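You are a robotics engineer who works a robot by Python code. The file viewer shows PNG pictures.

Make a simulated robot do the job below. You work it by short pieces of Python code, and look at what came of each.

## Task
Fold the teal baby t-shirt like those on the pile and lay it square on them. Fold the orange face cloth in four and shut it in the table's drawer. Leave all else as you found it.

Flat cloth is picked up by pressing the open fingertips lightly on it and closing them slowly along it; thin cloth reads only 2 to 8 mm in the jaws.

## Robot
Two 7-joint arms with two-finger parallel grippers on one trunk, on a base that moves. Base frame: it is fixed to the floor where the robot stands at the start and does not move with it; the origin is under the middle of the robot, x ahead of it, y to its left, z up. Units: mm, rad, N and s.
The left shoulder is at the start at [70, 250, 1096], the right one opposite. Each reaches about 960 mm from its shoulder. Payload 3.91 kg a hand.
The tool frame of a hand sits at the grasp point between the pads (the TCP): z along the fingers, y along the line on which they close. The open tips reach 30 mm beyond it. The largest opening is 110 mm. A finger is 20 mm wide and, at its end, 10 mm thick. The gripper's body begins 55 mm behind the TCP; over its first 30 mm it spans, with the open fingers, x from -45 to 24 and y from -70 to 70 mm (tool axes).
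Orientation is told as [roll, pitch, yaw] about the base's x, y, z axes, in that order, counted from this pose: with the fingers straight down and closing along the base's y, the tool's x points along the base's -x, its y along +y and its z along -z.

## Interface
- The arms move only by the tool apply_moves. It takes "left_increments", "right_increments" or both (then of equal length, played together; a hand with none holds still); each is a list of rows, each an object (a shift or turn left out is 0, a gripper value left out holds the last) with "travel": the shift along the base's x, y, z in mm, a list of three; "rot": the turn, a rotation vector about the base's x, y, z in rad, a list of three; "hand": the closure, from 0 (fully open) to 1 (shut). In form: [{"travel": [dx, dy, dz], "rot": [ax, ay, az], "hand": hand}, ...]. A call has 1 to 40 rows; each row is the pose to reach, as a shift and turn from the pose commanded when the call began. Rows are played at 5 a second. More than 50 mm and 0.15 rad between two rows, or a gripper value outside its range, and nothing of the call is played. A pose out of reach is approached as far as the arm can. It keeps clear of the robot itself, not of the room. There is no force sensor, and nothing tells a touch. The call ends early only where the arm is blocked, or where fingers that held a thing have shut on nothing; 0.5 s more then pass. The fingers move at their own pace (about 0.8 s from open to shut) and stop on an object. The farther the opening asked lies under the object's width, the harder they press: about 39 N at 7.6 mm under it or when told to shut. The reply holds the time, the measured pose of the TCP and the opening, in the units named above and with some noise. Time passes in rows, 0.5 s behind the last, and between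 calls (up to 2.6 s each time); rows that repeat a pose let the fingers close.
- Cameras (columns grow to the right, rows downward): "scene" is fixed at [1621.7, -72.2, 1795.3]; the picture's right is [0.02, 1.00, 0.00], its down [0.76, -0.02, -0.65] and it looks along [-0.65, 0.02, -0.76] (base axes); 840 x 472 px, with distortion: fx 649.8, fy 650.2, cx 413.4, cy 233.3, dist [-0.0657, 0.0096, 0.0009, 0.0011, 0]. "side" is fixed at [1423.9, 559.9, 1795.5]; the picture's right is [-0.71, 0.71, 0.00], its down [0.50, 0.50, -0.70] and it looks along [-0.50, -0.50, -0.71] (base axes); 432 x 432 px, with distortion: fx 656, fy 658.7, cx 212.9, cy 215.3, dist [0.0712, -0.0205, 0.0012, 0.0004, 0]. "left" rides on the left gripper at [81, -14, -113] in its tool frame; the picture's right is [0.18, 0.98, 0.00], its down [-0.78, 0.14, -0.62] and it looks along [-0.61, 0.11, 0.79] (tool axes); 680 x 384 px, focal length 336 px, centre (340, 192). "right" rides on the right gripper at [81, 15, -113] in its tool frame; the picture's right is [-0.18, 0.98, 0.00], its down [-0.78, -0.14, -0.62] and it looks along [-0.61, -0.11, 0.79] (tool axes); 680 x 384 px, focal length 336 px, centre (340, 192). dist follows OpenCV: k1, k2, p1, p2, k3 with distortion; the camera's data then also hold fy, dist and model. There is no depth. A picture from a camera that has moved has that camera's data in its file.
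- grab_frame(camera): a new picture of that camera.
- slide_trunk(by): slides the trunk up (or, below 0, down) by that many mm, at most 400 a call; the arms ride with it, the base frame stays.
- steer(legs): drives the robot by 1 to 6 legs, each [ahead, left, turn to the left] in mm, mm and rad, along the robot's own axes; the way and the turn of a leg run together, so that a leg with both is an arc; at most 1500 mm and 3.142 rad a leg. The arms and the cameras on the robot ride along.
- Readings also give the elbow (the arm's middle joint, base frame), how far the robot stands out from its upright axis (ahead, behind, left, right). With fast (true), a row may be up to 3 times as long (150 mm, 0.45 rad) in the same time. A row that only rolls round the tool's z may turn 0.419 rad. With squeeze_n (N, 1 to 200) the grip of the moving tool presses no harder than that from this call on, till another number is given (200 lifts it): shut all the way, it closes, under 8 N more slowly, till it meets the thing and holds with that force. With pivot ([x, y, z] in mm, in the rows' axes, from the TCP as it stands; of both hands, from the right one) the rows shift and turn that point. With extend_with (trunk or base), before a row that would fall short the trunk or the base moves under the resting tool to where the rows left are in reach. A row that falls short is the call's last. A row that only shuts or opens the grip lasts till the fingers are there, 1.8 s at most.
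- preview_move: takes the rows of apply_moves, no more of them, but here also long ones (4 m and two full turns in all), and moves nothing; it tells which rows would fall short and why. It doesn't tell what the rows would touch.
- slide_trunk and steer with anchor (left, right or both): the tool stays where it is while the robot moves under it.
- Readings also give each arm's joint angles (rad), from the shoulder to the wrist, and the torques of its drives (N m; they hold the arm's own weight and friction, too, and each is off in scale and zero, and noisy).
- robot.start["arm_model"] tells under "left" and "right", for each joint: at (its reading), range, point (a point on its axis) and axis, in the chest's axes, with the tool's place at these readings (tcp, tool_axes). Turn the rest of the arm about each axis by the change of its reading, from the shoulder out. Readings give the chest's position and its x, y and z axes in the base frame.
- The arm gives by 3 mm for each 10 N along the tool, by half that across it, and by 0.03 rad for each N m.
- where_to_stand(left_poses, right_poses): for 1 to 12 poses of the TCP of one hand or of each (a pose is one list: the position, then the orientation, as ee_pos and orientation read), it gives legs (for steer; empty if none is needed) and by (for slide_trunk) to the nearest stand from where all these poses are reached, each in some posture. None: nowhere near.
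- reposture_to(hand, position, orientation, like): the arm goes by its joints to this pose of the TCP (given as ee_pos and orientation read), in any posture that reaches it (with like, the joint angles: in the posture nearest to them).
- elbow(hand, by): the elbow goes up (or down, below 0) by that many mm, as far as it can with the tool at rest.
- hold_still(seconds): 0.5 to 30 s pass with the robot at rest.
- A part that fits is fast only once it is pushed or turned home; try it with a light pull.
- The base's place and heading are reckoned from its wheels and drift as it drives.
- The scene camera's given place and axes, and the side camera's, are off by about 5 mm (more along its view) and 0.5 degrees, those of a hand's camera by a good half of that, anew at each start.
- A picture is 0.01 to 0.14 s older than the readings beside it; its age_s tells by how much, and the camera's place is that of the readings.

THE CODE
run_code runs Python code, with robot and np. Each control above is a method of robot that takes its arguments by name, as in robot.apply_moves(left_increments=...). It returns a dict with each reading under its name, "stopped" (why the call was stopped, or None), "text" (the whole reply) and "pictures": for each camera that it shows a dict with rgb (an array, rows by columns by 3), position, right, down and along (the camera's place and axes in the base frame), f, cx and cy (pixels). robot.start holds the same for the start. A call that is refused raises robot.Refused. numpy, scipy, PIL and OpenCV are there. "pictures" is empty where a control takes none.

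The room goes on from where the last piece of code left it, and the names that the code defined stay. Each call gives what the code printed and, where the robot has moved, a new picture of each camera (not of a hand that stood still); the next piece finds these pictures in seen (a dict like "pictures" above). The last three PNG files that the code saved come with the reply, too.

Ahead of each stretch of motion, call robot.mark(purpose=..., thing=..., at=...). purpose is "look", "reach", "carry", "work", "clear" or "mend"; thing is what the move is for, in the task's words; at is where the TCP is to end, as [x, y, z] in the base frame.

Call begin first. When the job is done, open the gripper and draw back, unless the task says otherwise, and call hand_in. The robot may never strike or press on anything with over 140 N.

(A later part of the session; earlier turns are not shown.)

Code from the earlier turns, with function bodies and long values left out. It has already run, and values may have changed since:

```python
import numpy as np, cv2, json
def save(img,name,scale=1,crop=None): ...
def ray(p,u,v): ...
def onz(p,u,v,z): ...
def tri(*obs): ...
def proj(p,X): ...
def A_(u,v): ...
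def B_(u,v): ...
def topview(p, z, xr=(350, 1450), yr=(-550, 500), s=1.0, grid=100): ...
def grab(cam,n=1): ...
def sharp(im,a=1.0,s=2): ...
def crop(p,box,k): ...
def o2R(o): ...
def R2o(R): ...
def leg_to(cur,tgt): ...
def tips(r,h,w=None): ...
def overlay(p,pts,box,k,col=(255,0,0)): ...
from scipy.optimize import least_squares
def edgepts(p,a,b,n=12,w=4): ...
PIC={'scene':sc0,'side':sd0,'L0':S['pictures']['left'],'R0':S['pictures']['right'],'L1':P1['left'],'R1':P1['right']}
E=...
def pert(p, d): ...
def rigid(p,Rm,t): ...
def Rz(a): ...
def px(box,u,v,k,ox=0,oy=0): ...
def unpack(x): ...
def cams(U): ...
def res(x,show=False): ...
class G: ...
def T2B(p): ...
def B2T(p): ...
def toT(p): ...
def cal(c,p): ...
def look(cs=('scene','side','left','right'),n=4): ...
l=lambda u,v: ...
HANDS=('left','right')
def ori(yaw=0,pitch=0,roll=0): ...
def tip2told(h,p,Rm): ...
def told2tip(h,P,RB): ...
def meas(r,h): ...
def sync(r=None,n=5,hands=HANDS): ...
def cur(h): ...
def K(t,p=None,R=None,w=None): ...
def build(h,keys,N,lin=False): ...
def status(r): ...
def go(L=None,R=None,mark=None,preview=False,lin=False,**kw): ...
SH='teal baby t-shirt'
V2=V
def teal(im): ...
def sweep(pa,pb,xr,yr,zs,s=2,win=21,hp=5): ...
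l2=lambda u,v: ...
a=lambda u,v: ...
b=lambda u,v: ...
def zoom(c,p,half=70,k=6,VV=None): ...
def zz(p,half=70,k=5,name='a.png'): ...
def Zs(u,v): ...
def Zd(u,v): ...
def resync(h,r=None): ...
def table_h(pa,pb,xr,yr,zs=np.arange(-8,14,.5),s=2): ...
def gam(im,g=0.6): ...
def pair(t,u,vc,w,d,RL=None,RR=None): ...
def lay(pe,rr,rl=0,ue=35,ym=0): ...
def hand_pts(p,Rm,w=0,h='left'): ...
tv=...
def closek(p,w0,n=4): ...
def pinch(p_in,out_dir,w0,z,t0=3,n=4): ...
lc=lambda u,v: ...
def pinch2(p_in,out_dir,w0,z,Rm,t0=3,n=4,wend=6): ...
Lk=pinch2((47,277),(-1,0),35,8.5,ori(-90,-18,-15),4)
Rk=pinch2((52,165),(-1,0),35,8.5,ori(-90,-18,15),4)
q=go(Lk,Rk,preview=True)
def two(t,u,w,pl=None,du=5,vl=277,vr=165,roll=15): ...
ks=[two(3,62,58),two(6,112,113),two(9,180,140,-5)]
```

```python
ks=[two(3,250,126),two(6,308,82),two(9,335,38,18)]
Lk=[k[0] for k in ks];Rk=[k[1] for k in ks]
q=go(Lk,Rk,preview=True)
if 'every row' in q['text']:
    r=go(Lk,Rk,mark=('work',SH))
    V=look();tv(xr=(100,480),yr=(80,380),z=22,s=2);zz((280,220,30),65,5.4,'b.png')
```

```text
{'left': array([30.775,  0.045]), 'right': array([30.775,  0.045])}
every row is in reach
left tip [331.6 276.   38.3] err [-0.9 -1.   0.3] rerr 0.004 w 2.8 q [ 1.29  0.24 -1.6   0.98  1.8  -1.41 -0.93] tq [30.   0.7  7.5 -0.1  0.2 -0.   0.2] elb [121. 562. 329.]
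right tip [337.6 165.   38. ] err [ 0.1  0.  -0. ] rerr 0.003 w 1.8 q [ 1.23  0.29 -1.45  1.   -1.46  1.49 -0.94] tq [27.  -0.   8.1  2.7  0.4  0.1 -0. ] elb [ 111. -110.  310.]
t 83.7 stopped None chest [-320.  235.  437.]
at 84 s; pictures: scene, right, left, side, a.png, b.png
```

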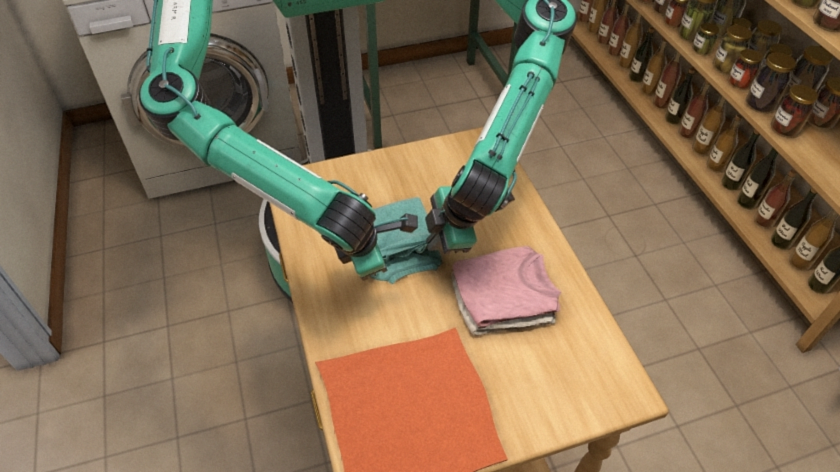

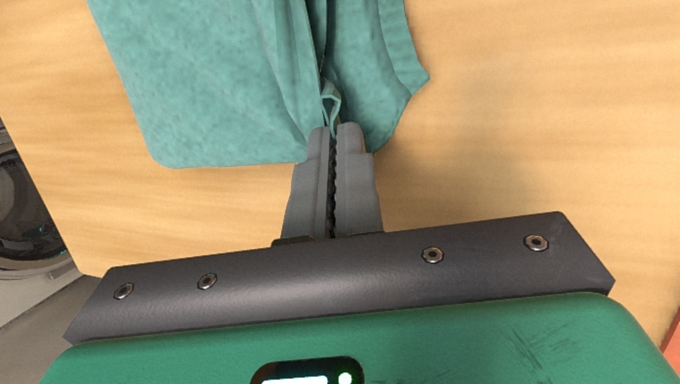

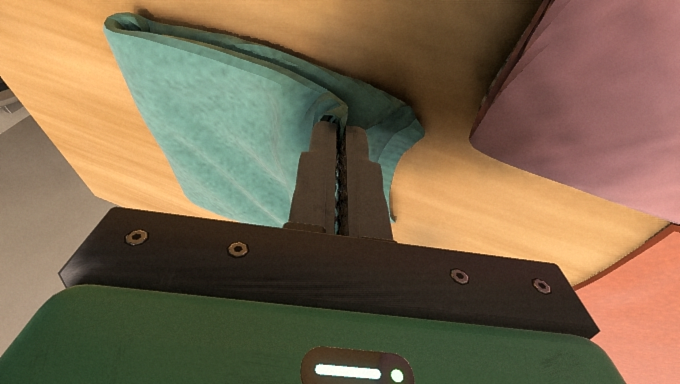

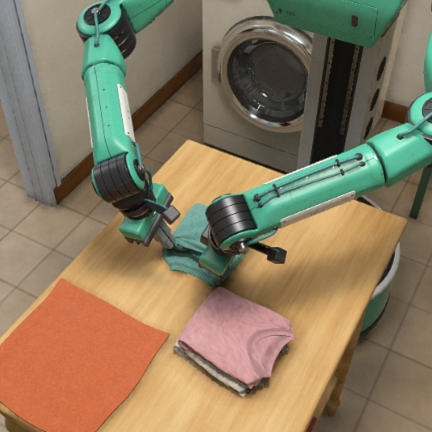

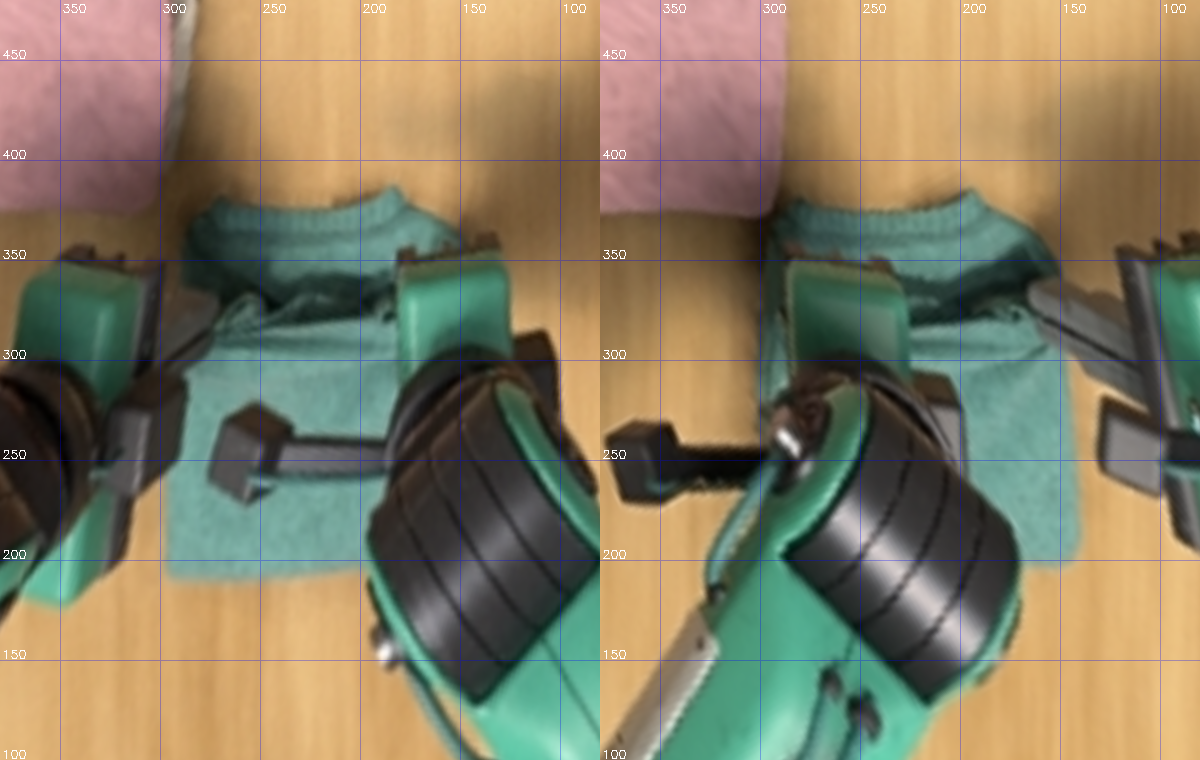

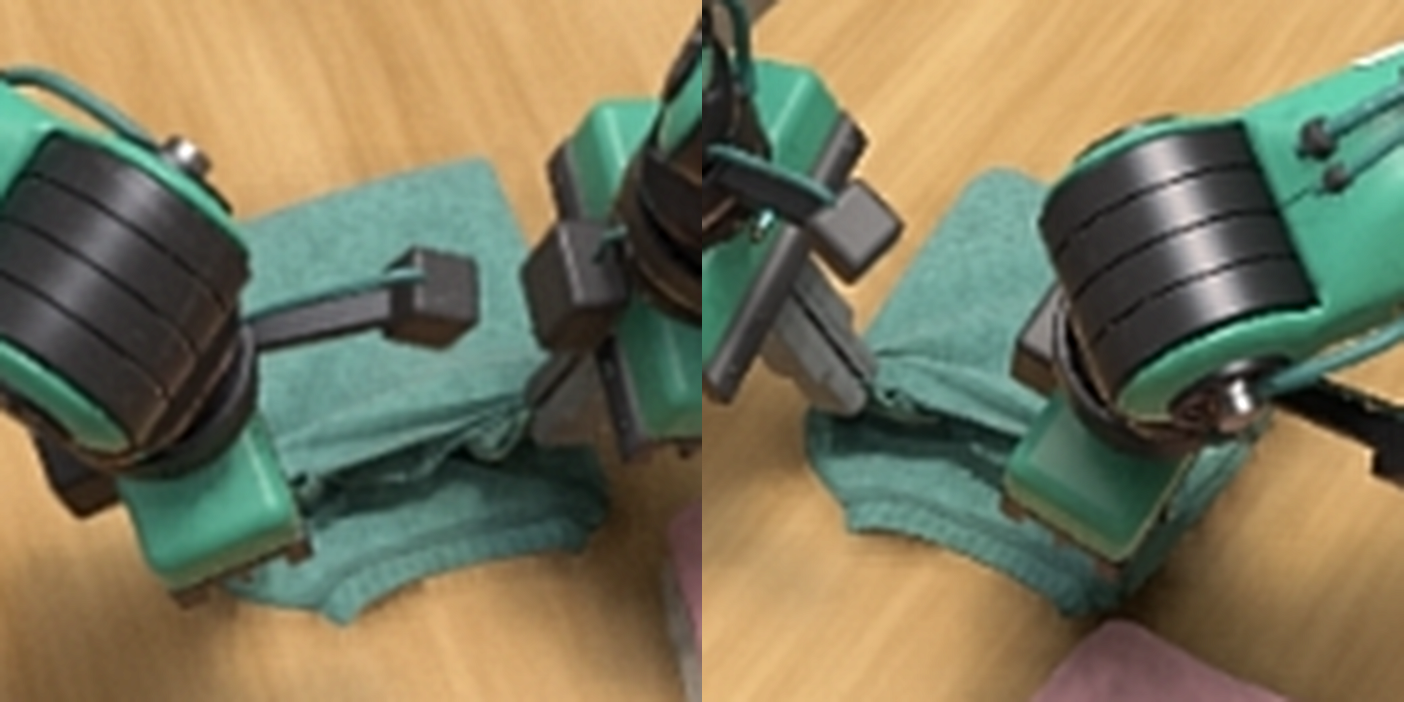

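```python
print('floor: bucket',onz(V2['right'],112,195,-798).round(),onz(V2['right'],133,200,-798).round(),'jamb',onz(V2['right'],21,94,-798).round(),onz(V2['right'],12,82,-798).round(),'skirting',onz(V2['right'],45,200,-798).round(),onz(V2['right'],62,282,-798).round())
Lk=[K(2,(341,277,32),ori(-90,18,-15),0),K(3,(341,277,32),ori(-90,18,-15),18),K(6,(356,287,72),ori(-90,14,-15)),K(13,(200,375,150),ori(-55,0,-5),50)]
Rk=[K(2,(346,165,35),ori(-90,18,15),0),K(3,(346,165,35),ori(-90,18,15),18),K(6,(361,155,75),ori(-88,14,15)),K(13,(170,40,165),ori(-40,0,0),50)]
q=go(Lk,Rk,preview=True)
if 'every row' in q['text']:
    r=go(Lk,Rk,mark=('clear',SH))
    V=look();tv(xr=(150,560),yr=(100,500),z=25,s=1.8);zz((330,270,30),85,4.2,'b.png')
```

```text
floor: bucket [1357. -500. -798.] [1354. -421. -798.] jamb [1011. -764. -798.] [ 976. -783. -798.] skirting [1487. -755. -798.] [2064. -751. -798.]
{'left': array([40.598,  0.1  ]), 'right': array([49.928,  0.125])}
every row is in reach
left tip [198.9 373.8 149.7] err [-1.1 -1.2 -0.3] rerr 0.007 w 49.9 q [ 1.55  0.71 -1.73  1.95  1.51 -1.33  0.28] tq [22.   0.3  9.7 -1.2  0.   0.   0.2] elb [ 58. 731. 428.]
right tip [169.9  40.1 165.2] err [-0.1  0.1  0.2] rerr 0.005 w 49.7 q [ 1.41  0.84 -1.52  2.07 -1.7   1.56 -1.2 ] tq [19.2  1.3  9.2  1.7  0.1  0.1  0. ] elb [  24. -299.  394.]
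t 87.1 stopped None chest [-322.  235.  438.]
at 87 s; pictures: scene, right, left, side, a.png, b.png
```

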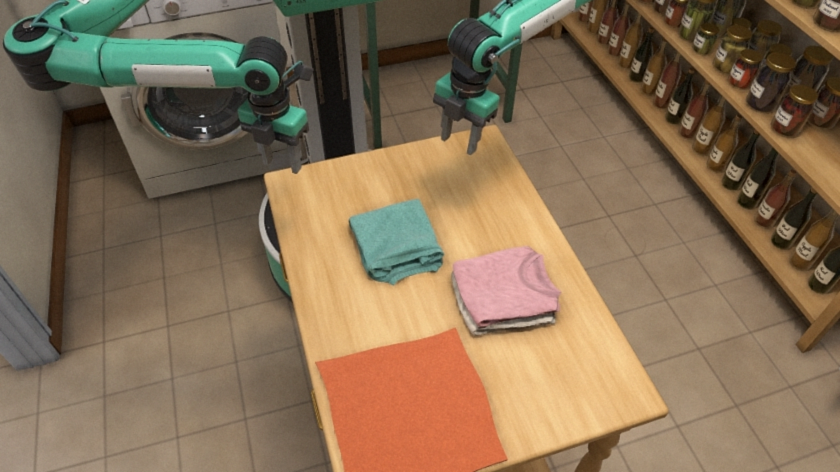

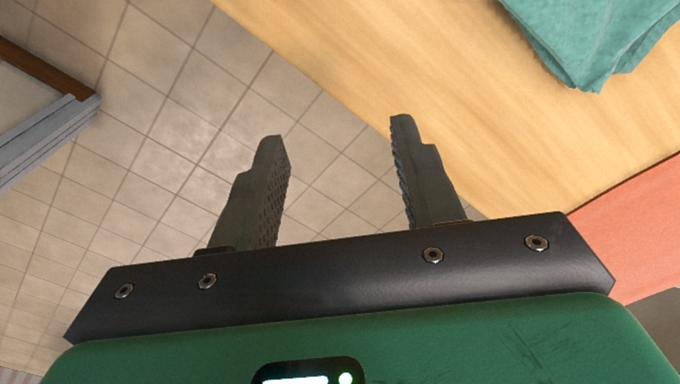

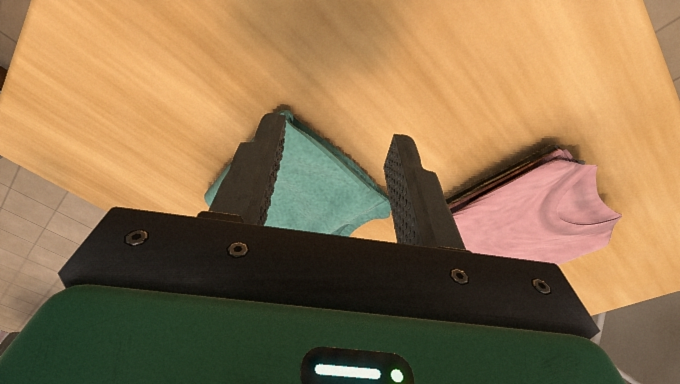

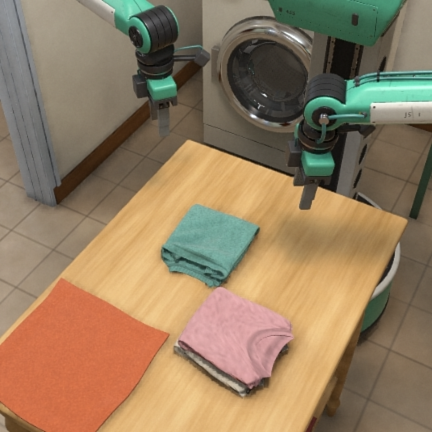

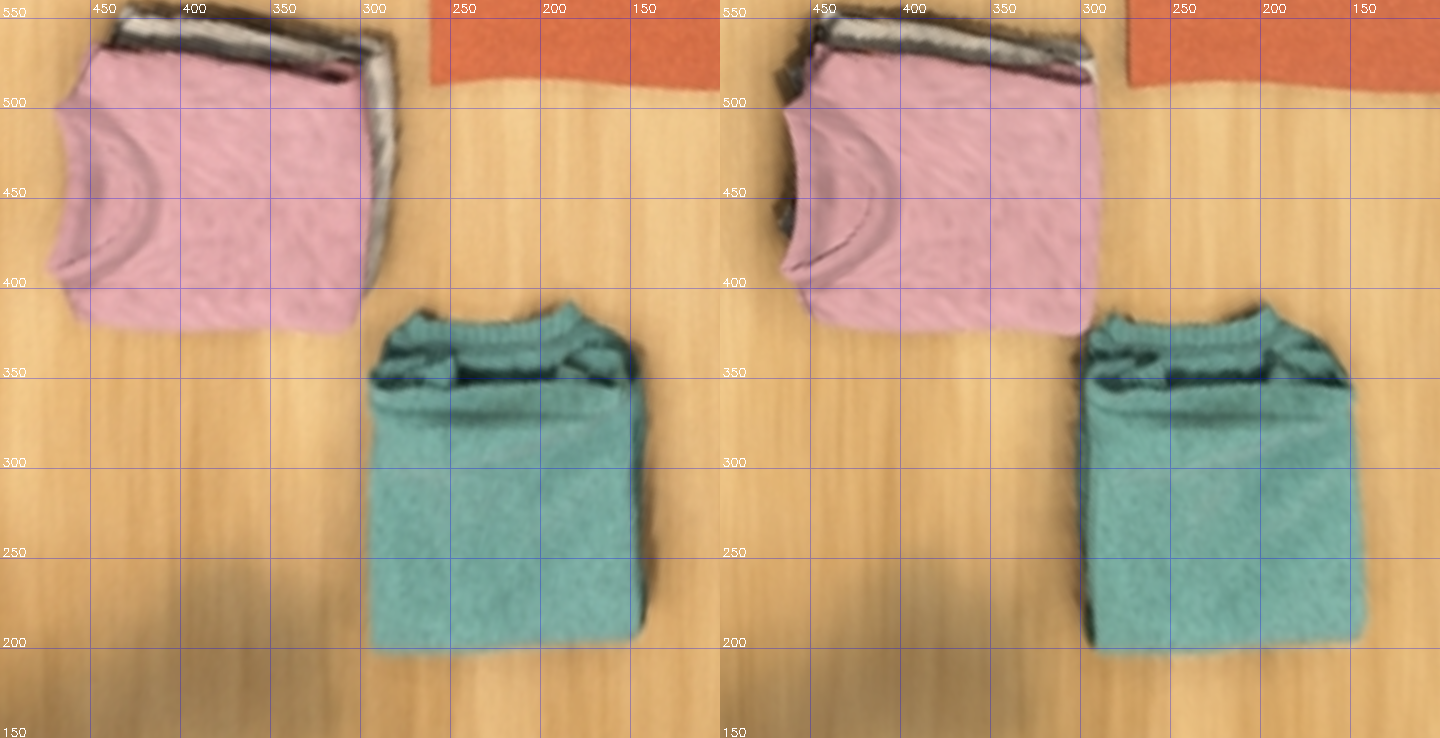

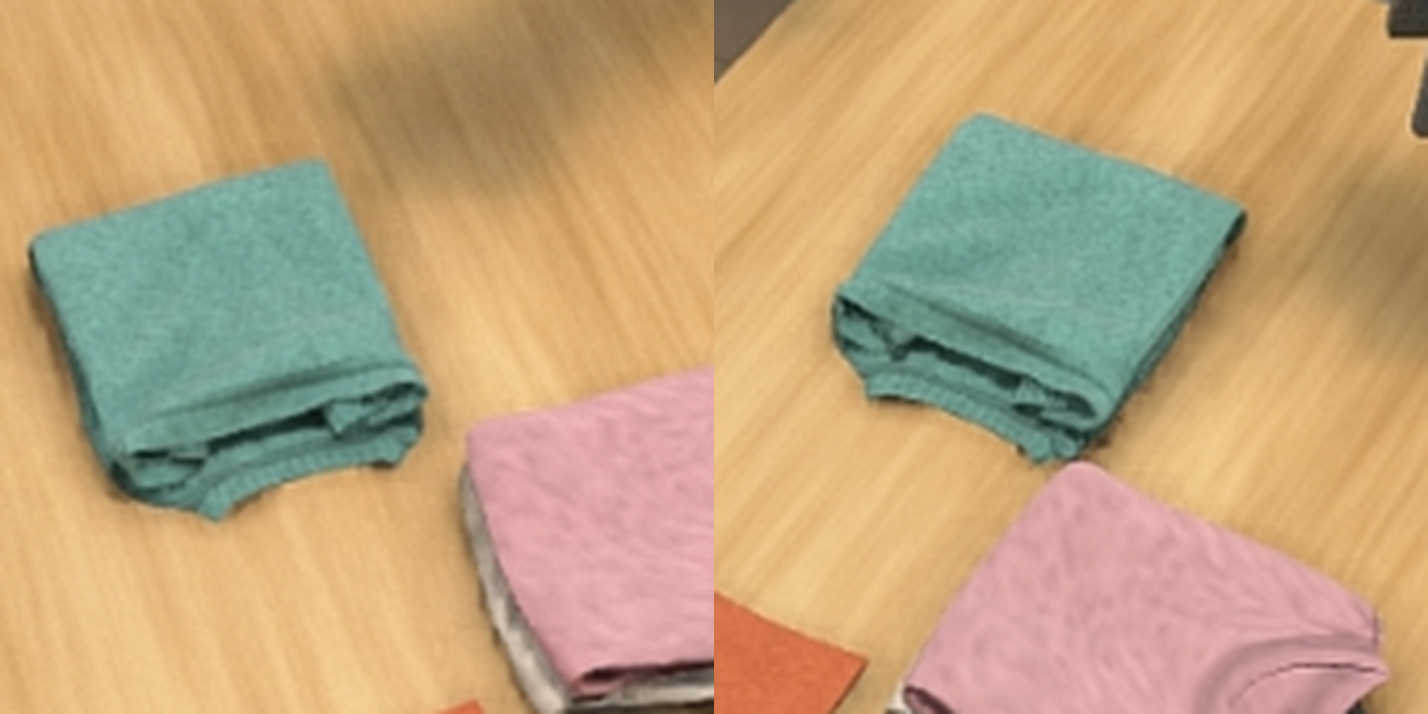

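```python
V5=look(n=8);V=V5
ims=[topview(V[c],35,(360,570),(270,500),3,50) for c in('scene','side')]
save(np.hstack(ims),'a.png')
def base_T(r):
    x,y,h=r['robot x, y, heading'];p=B2T([x,y,798]);return np.array([p[0],p[1],h-G.th])
b0=base_T(G.r);print(b0,G.r['stands out'])
legs=[leg_to(b0,(-325,0,0)),leg_to((-325,0,0),(0,-325,np.pi/2)),leg_to((0,-325,np.pi/2),(440,-325,np.pi/2))]
print(np.round(legs,3))
robot.mark(purpose='reach',thing=SH,at=[float(round(x)) for x in T2B((300,200,180))])
r=robot.steer(legs=legs);G.r=r;print(r['text']);print(base_T(r))
```

```text
[-325.3089  235.6373    0.0038] [590.0, 290.0, 570.0, 610.0]
[[  -0.134 -235.638   -0.004]
 [   0.    -510.509    1.571]
 [   0.    -440.       0.   ]]
time: 95.3
left_ee_pos: [831.9, -89.9, 976.1]
left_orientation: [-0.053, -0.075, 0.878]
left_width: 49.9
left_joint angles: [1.546, 0.707, -1.73, 1.946, 1.517, -1.328, 0.281]
left_joint torques: [23.06, -0.01, 8.63, -1.09, 0.04, 0.03, 0.16]
left_elbow: [523.1, -318.0, 1225.9]
right_ee_pos: [1158.1, -33.9, 994.1]
right_orientation: [-0.001, 0.0, 1.137]
right_width: 49.7
right_joint angles: [1.407, 0.838, -1.517, 2.072, -1.703, 1.564, -1.211]
right_joint torques: [18.22, 1.89, 9.11, 2.05, 0.02, -0.01, -0.05]
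right_elbow: [1526.0, -85.9, 1192.1]
trunk travel left (down, up): [-672.0, 268.0]
robot x, y, heading: [1101.6, -562.3, 1.833]
stands out: [590.0, 290.0, 570.0, 610.0]
chest position: [1100.9, -557.4, 1236.6]
chest axes: [[-0.2611, 0.9653, -0.0039], [-0.9653, -0.2611, 0.0007], [-0.0003, 0.004, 1.0]]
cut short: leg 2
[ 437.0513 -322.7941    1.5518]
at 95 s; pictures: scene, right, left, side, a.png
```

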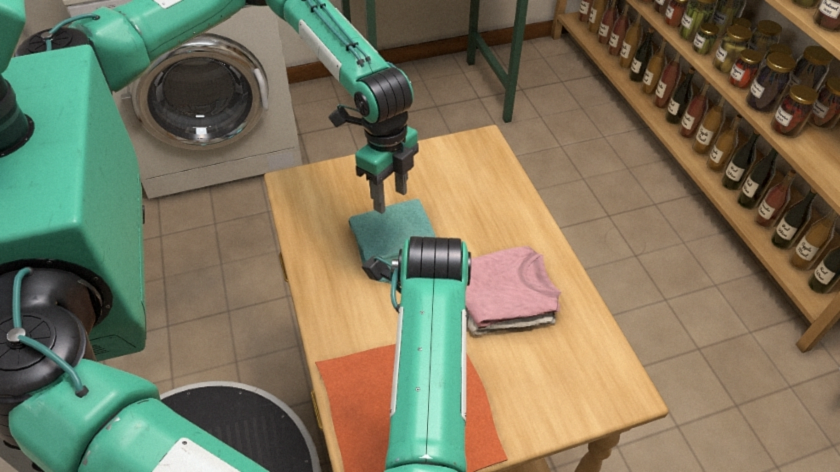

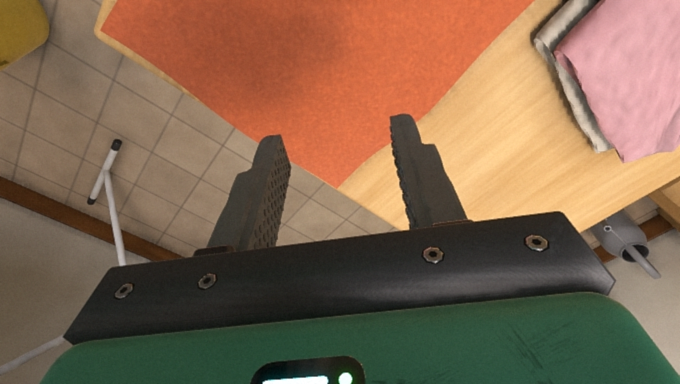

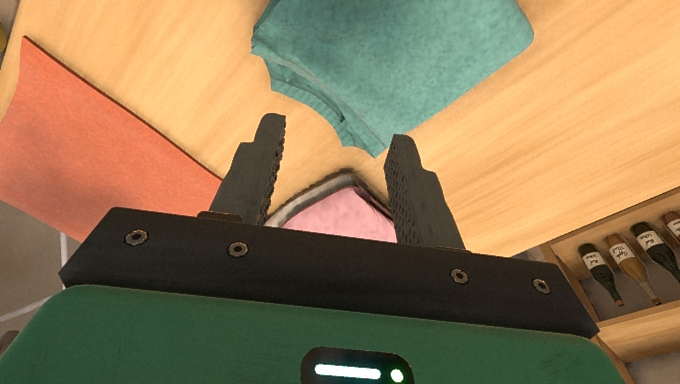

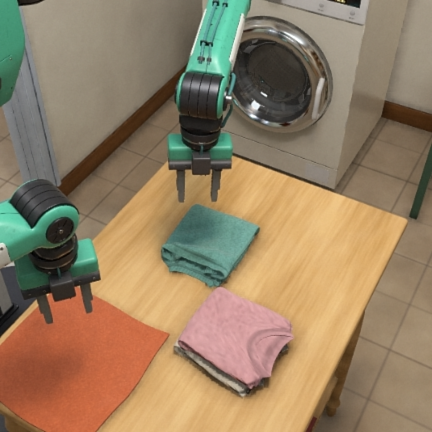

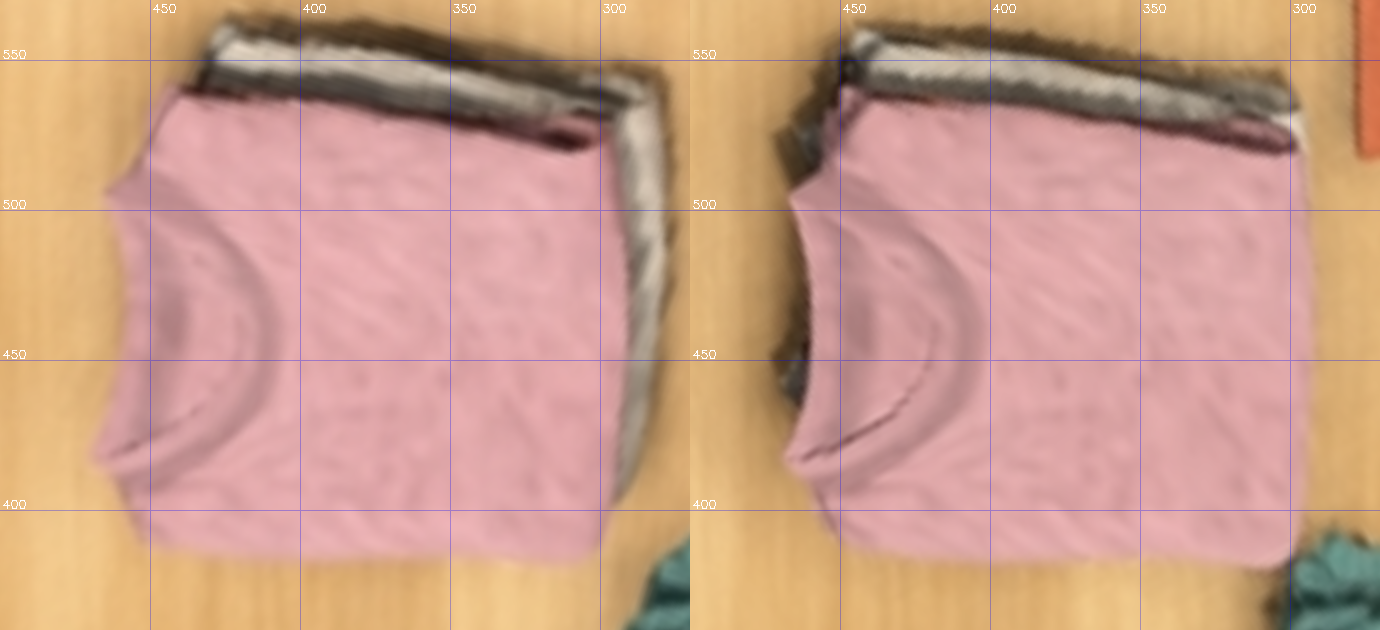

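```python
print(r['stopped'],{k:r[k] for k in r if k not in('pictures','text') and 'cut' in k})
r6=r;G.head=r['robot x, y, heading'][2]
RAW={c:grab(c,6) for c in('scene','side','left','right')}
V={c:cal(c,RAW[c]) for c in RAW}
for c,e,a_,b_ in E[:7]:
    q0=edgepts(PIC[c],a_,b_);q1=edgepts(RAW[c],a_,b_);print(c,e,np.median(np.linalg.norm(q0-q1,axis=1)).round(2))
def tipsT(r,h):
    p,Rm=meas(r,h);w=r[h+'_width']
    return np.array([p+Rm@np.array([sx*9.5,sy*(w/2+.7),0]) for sy in(-1,1) for sx in(-1,1)])
pts=np.vstack([tipsT(r,'left'),tipsT(r,'right')])
ims=[overlay(V['scene'],pts,(355,165,425,225),9),overlay(V['side'],pts,(165,155,235,215),9),overlay(V['side'],pts,(30,275,100,335),9)]
save(np.vstack([np.hstack(ims[:2]),np.hstack([ims[2],ims[2]*0])]),'a.png')
ims=[topview(p,5,(150,800),(-30,420),1.1,50) for p in(V5['scene'],V['left'],V['right'])]
save(np.hstack(ims),'b.png')
```

```text
None {'cut short': 'leg 2'}
scene AB 0.25
scene AD 0.35
scene BC 0.1
scene CD 0.0
side AB 0.1
side AD 0.35
side BC 0.1
at 95 s; pictures: a.png, b.png
```

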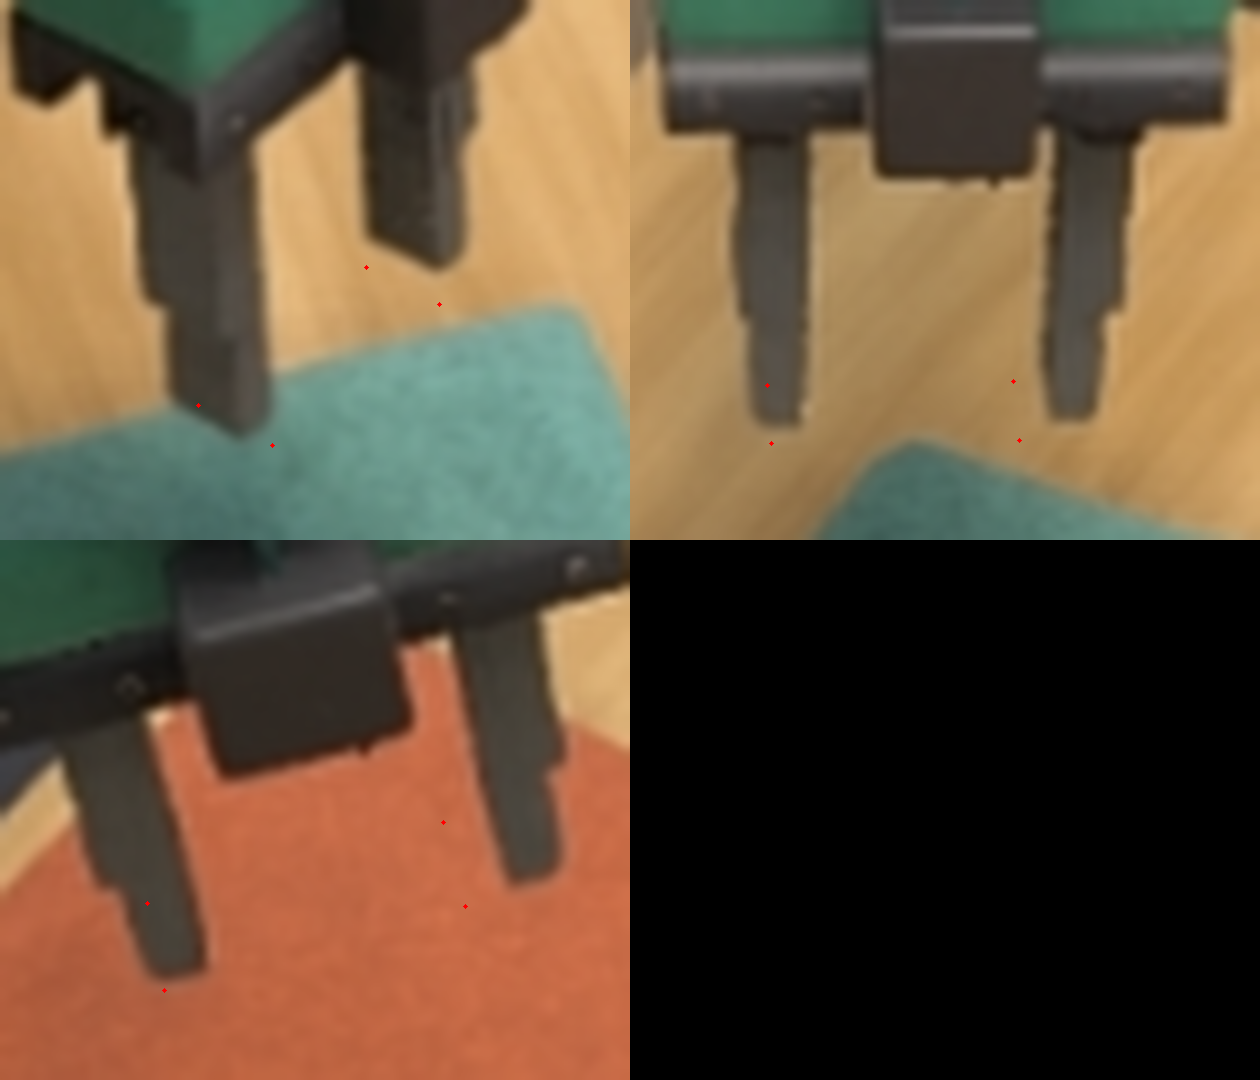

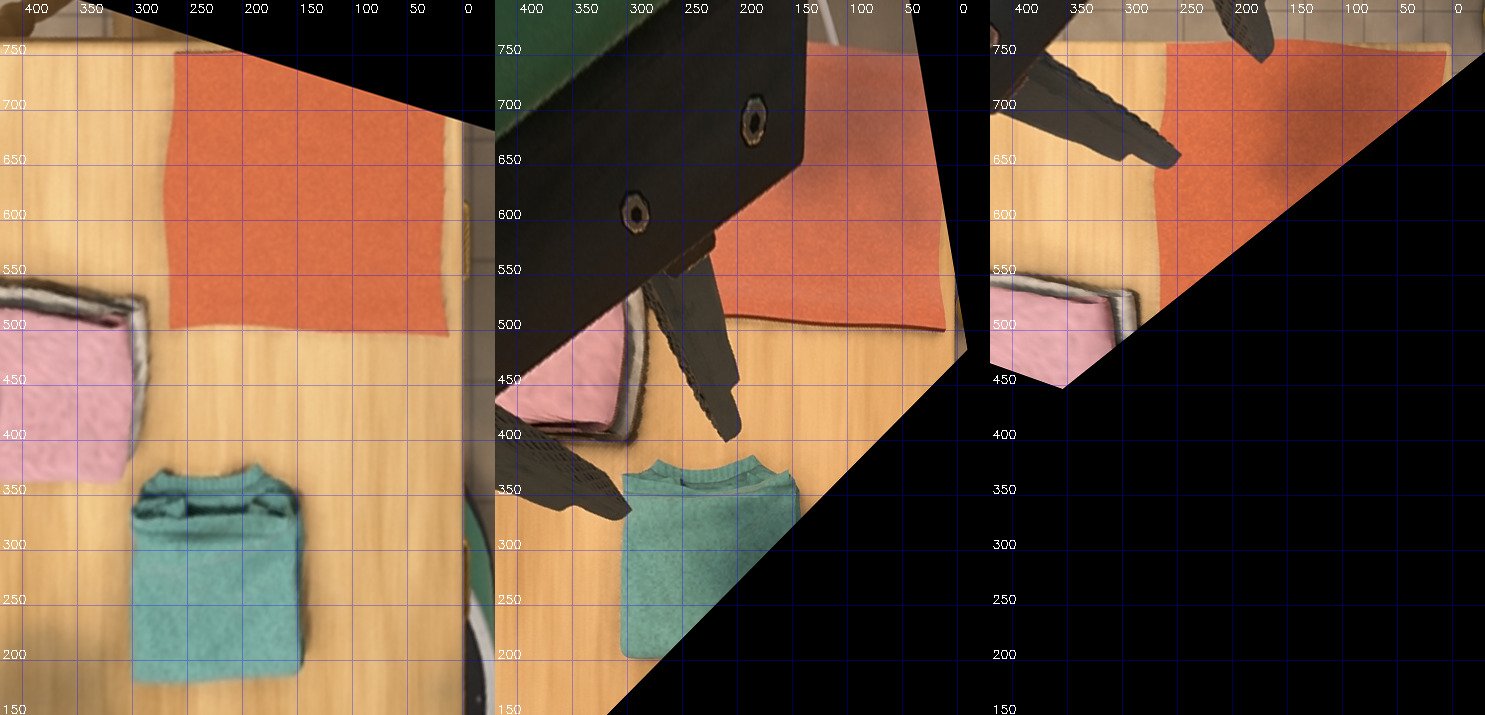

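```python
def refine(p,uv):
    g=cv2.cvtColor(p['rgb'],cv2.COLOR_RGB2LAB)[...,1].astype(np.float32)
    c=np.array([[uv]],np.float32);cv2.cornerSubPix(g,c,(4,4),(-1,-1),(3,30,.01));return tuple(c[0,0])
TO2=[('scene','left',1,1,px((355,165),369,238,9)),('scene','left',-1,1,px((355,165),440,271,9)),('side','left',-1,-1,px((165,155),801,428,9,630)),('side','left',-1,1,px((165,155),1050,421,9,630)),('side','right',-1,-1,px((30,275),207,969,9,0,540)),('side','right',-1,1,px((30,275),510,886,9,0,540))]
c1=tri((V5['scene'],*A_(227,756)[1:]),(V5['side'],*B_(184,505)[1:]))[0];c3=onz(V5['scene'],*refine(V5['scene'],(506,459)),5);print(c1,c3)
PO=[('left',np.array([c1[0],c1[1],5.5]),refine(V['left'],(24,36))),('left',np.array([369.5,274.5,7.5]),(375,157)),('left',np.array([375,186.8,8]),(271,89)),('right',c3,refine(V['right'],(338,188)))]
bc=np.array([*base_T(r6)[:2],0])
def drift(d): 
    Rm=Rz(d[2]);return Rm,bc-Rm@bc+np.array([d[0],d[1],0])
def res2(d,show=False):
    Rm,t=drift(d);o=[]
    for c,h,sx,sy,uv in TO2:
        p,Rt=meas(r6,h);X=Rm@(p+Rt@np.array([sx*9.5,sy*(r6[h+'_width']/2+.7),0]))+t
        o+=list(proj(V[c],X)-uv)
    for c,X,uv in PO: o+=list((proj(rigid(V[c],Rm,t),X)-uv)/1.5)
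    if show: print(np.round(o,1))
    return np.array(o)
s2=least_squares(res2,[0,0,0.],x_scale=[1,1,.002]);print(s2.x);res2(s2.x,True)
```

```text
[495.5  13.7   6.1] [752.1804 262.0283   5.    ]
[-0.2464 -0.3216  0.0108]
[ -2.4   1.1  -2.1   1.5  -2.4  -0.5  -2.6  -0.3  -1.3   0.3  -1.8  -0.    2.4   1.1 -17.   -7.6   3.5  -0.7   0.6  -1.4]
at 95 s; pictures: none, as the robot has not moved
```

```python
PO[1]=('left',np.array([369.5,274.5,7.5]),(343,146))
s2=least_squares(res2,[0,0,0.],x_scale=[1,1,.002],loss='soft_l1');print(s2.x);res2(s2.x,True)
def apply_drift(Rm,t):
    # true_T = Rm*old_T + t  -> new table frame in told base coordinates
    dth=np.arctan2(Rm[1,0],Rm[0,0]);A=T2B(-Rm.T@t);G.th=G.th-dth;G.A=A
apply_drift(*drift(s2.x))
def setcmd(r):
    for h in HANDS:
        G.cmd[h]=(np.array(r[h+'_ee_pos'],float),o2R(r[h+'_orientation']))
setcmd(r6)
V={c:cal(c,RAW[c]) for c in RAW};V6=V
print(base_T(r6),cur('left')[0],cur('right')[0])
Zs5=lambda u,v:(V5['scene'],u,v)
ims=[topview(p,22,(170,400),(120,330),2.4,50) for p in(V5['scene'],V5['side'],V['left'])]
save(np.hstack(ims),'b.png')
save(sharp(crop(V5['left'],(190,80,420,240),5),.5,4),'a.png')
```

```text
[-6.2316  2.8202  0.0035]
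[-0.4 -0.2 -0.2  0.3  0.  -0.5 -0.1 -0.2  0.5 -0.5 -0.  -0.6 -0.6  1.5  1.8 -1.1  0.4 -1.5 -0.4 -1. ]
[ 430.8197 -319.9739    1.5552] [301.2254 207.9735 149.7108] [633.6613 173.3082 164.99  ]
at 95 s; pictures: b.png, a.png
```

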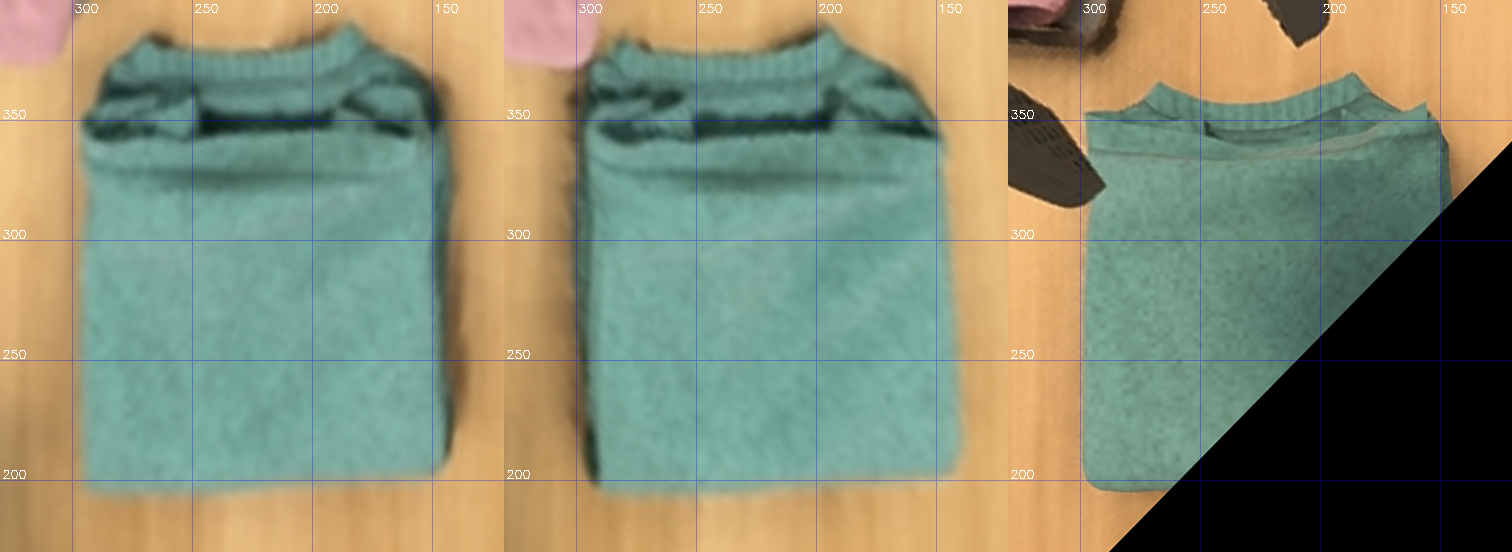

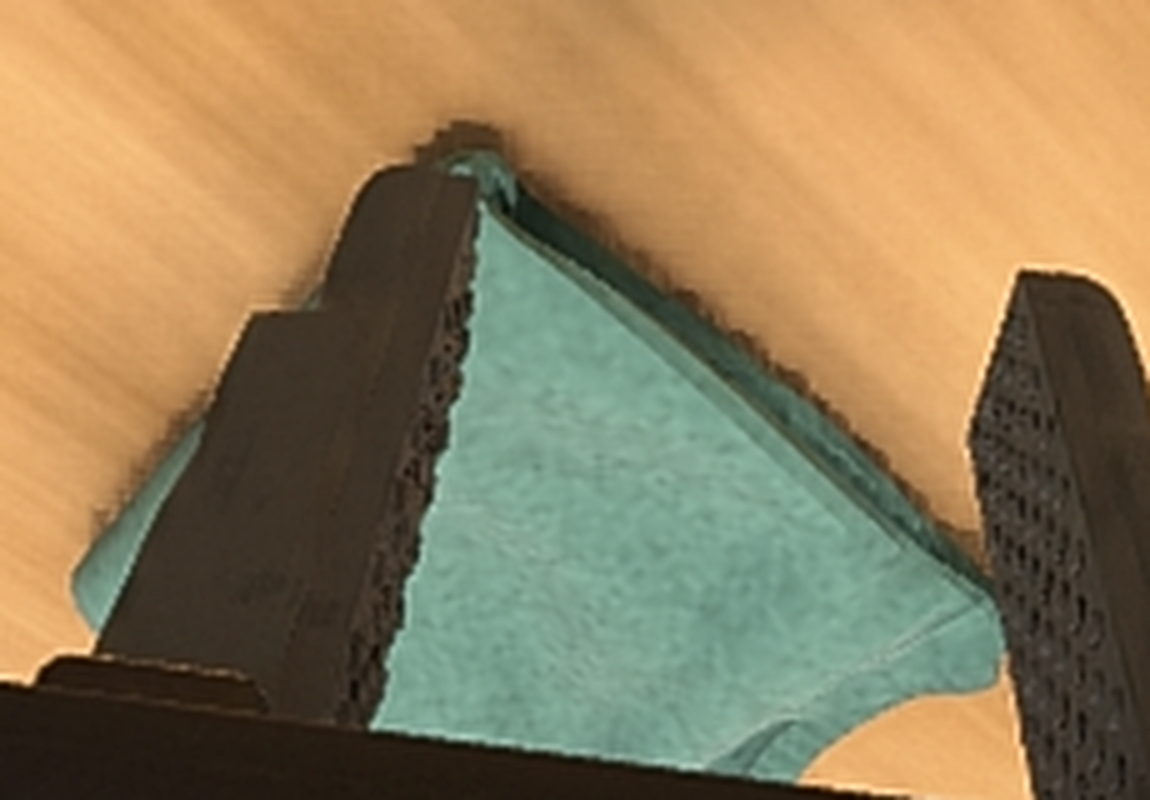

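```python
G.w['left']=49.9;G.w['right']=49.7
Lk=[K(4,(240,215,110)),K(8,(200,219,48),ori(90,-22),42)];Rk=[K(8,(738,50,120),ori(90),42)]
q=go(Lk,Rk,preview=True)
if 'every row' in q['text']:
    r=go(Lk,Rk,mark=('reach',SH))
    V=look();tv(('scene','left'),14,(150,330),(120,330),3.2)
```

```text
{'left': array([25.213,  0.126]), 'right': array([30.788,  0.089])}
every row is in reach
left tip [199.3 218.6  47.5] err [-0.7 -0.4 -0.5] rerr 0.001 w 42.8 q [ 1.28  1.   -1.7   1.83  1.61 -0.97  0.76] tq [19.6  2.7  8.8  0.6  0.2  0.2  0.2] elb [-141.  -19.  371.]
right tip [737.   49.5 120.2] err [-1.  -0.5  0.2] rerr 0.006 w 43.7 q [ 1.29  1.26 -1.6   2.4  -1.86  1.43 -2.  ] tq [10.5  3.9  7.2  3.2 -0.   0.1  0. ] elb [1059. -125.  400.]
t 97.4 stopped None chest [ 431. -317.  439.]
at 97 s; pictures: scene, right, left, side, a.png
```

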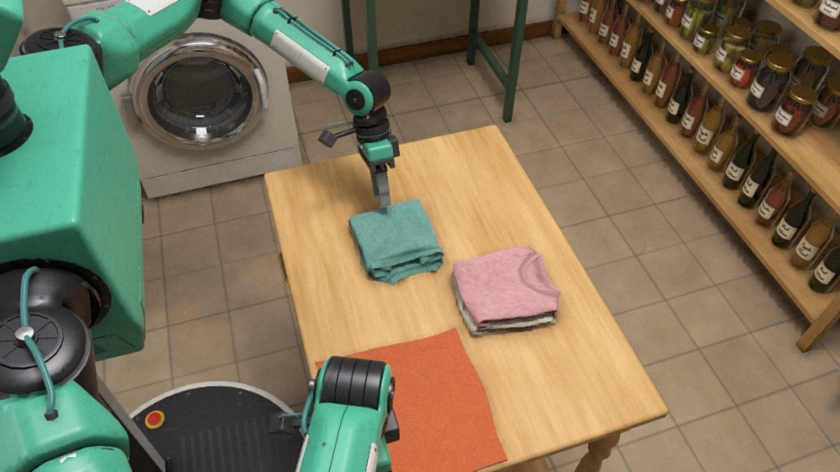

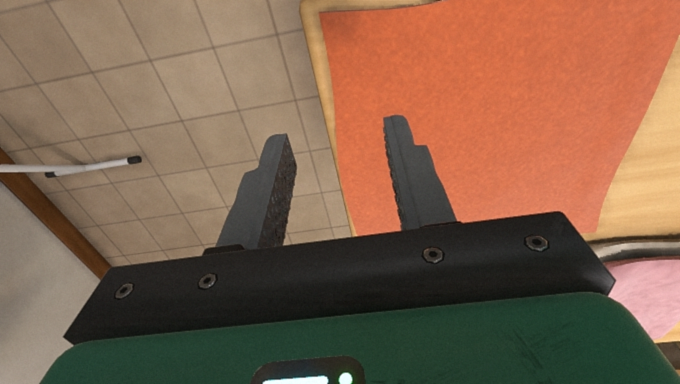

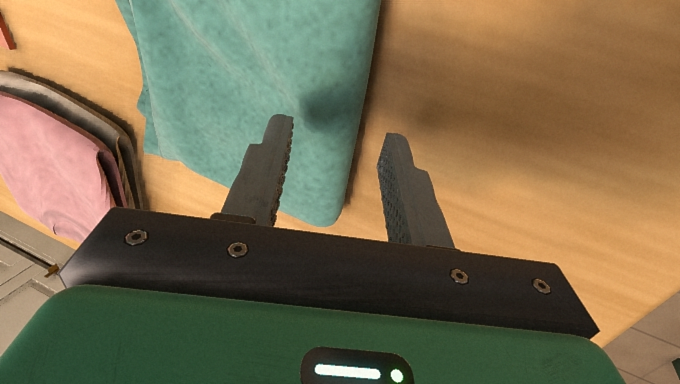

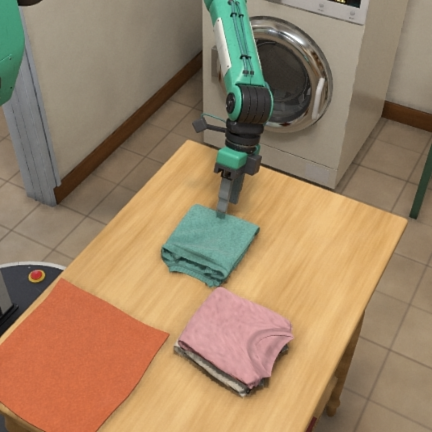

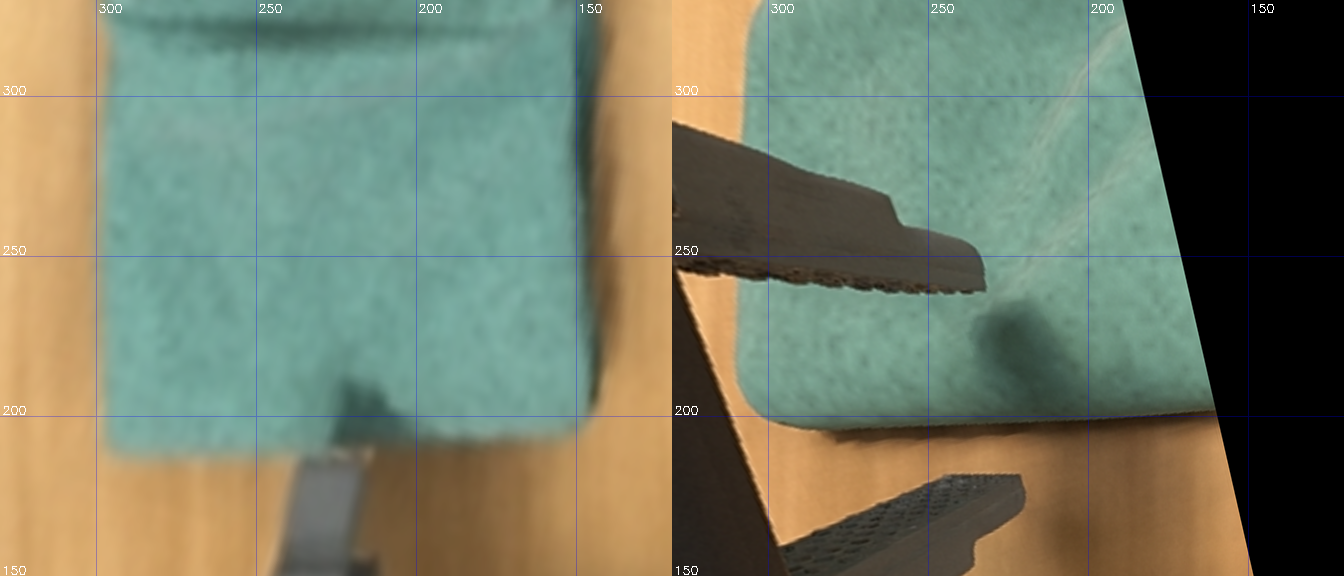

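```python
G.w['left']=42.8
c=lambda w,z:(229-w/2*.927,219,z)
Lk=[K(3,c(42.8,12),w=42.8),K(4,c(35,10.5),w=35),K(5,c(28,9),w=28),K(6,c(21,8.5),w=21),K(7,c(14,9),w=14),K(8,c(8,10),w=0),K(9,c(8,10))]
r=go(Lk,None,mark=('reach',SH))
V=look(('left','scene','side'),3)
save(crop(V['left'],(160,0,520,250),3.2),'a.png');zz((240,219,20),45,8,'b.png')
```

```text
left tip [225.3 218.9  10.3] err [ 0.  -0.1  0.3] rerr 0.002 w 4.6 q [ 1.24  0.92 -1.74  1.78  1.55 -0.91  0.81] tq [18.2  3.3  8.   0.8  0.1  0.3  0.2] elb [-122.    0.  353.]
right tip [737.   49.4 120.3] err [-1.  -0.6  0.3] rerr 0.005 w 43.7 q [ 1.29  1.26 -1.6   2.4  -1.86  1.43 -1.99] tq [11.2  4.8  6.9  3.1  0.   0.  -0. ] elb [1059. -124.  399.]
t 99.5 stopped None chest [ 431. -317.  438.]
at 100 s; pictures: scene, left, side, a.png, b.png
```

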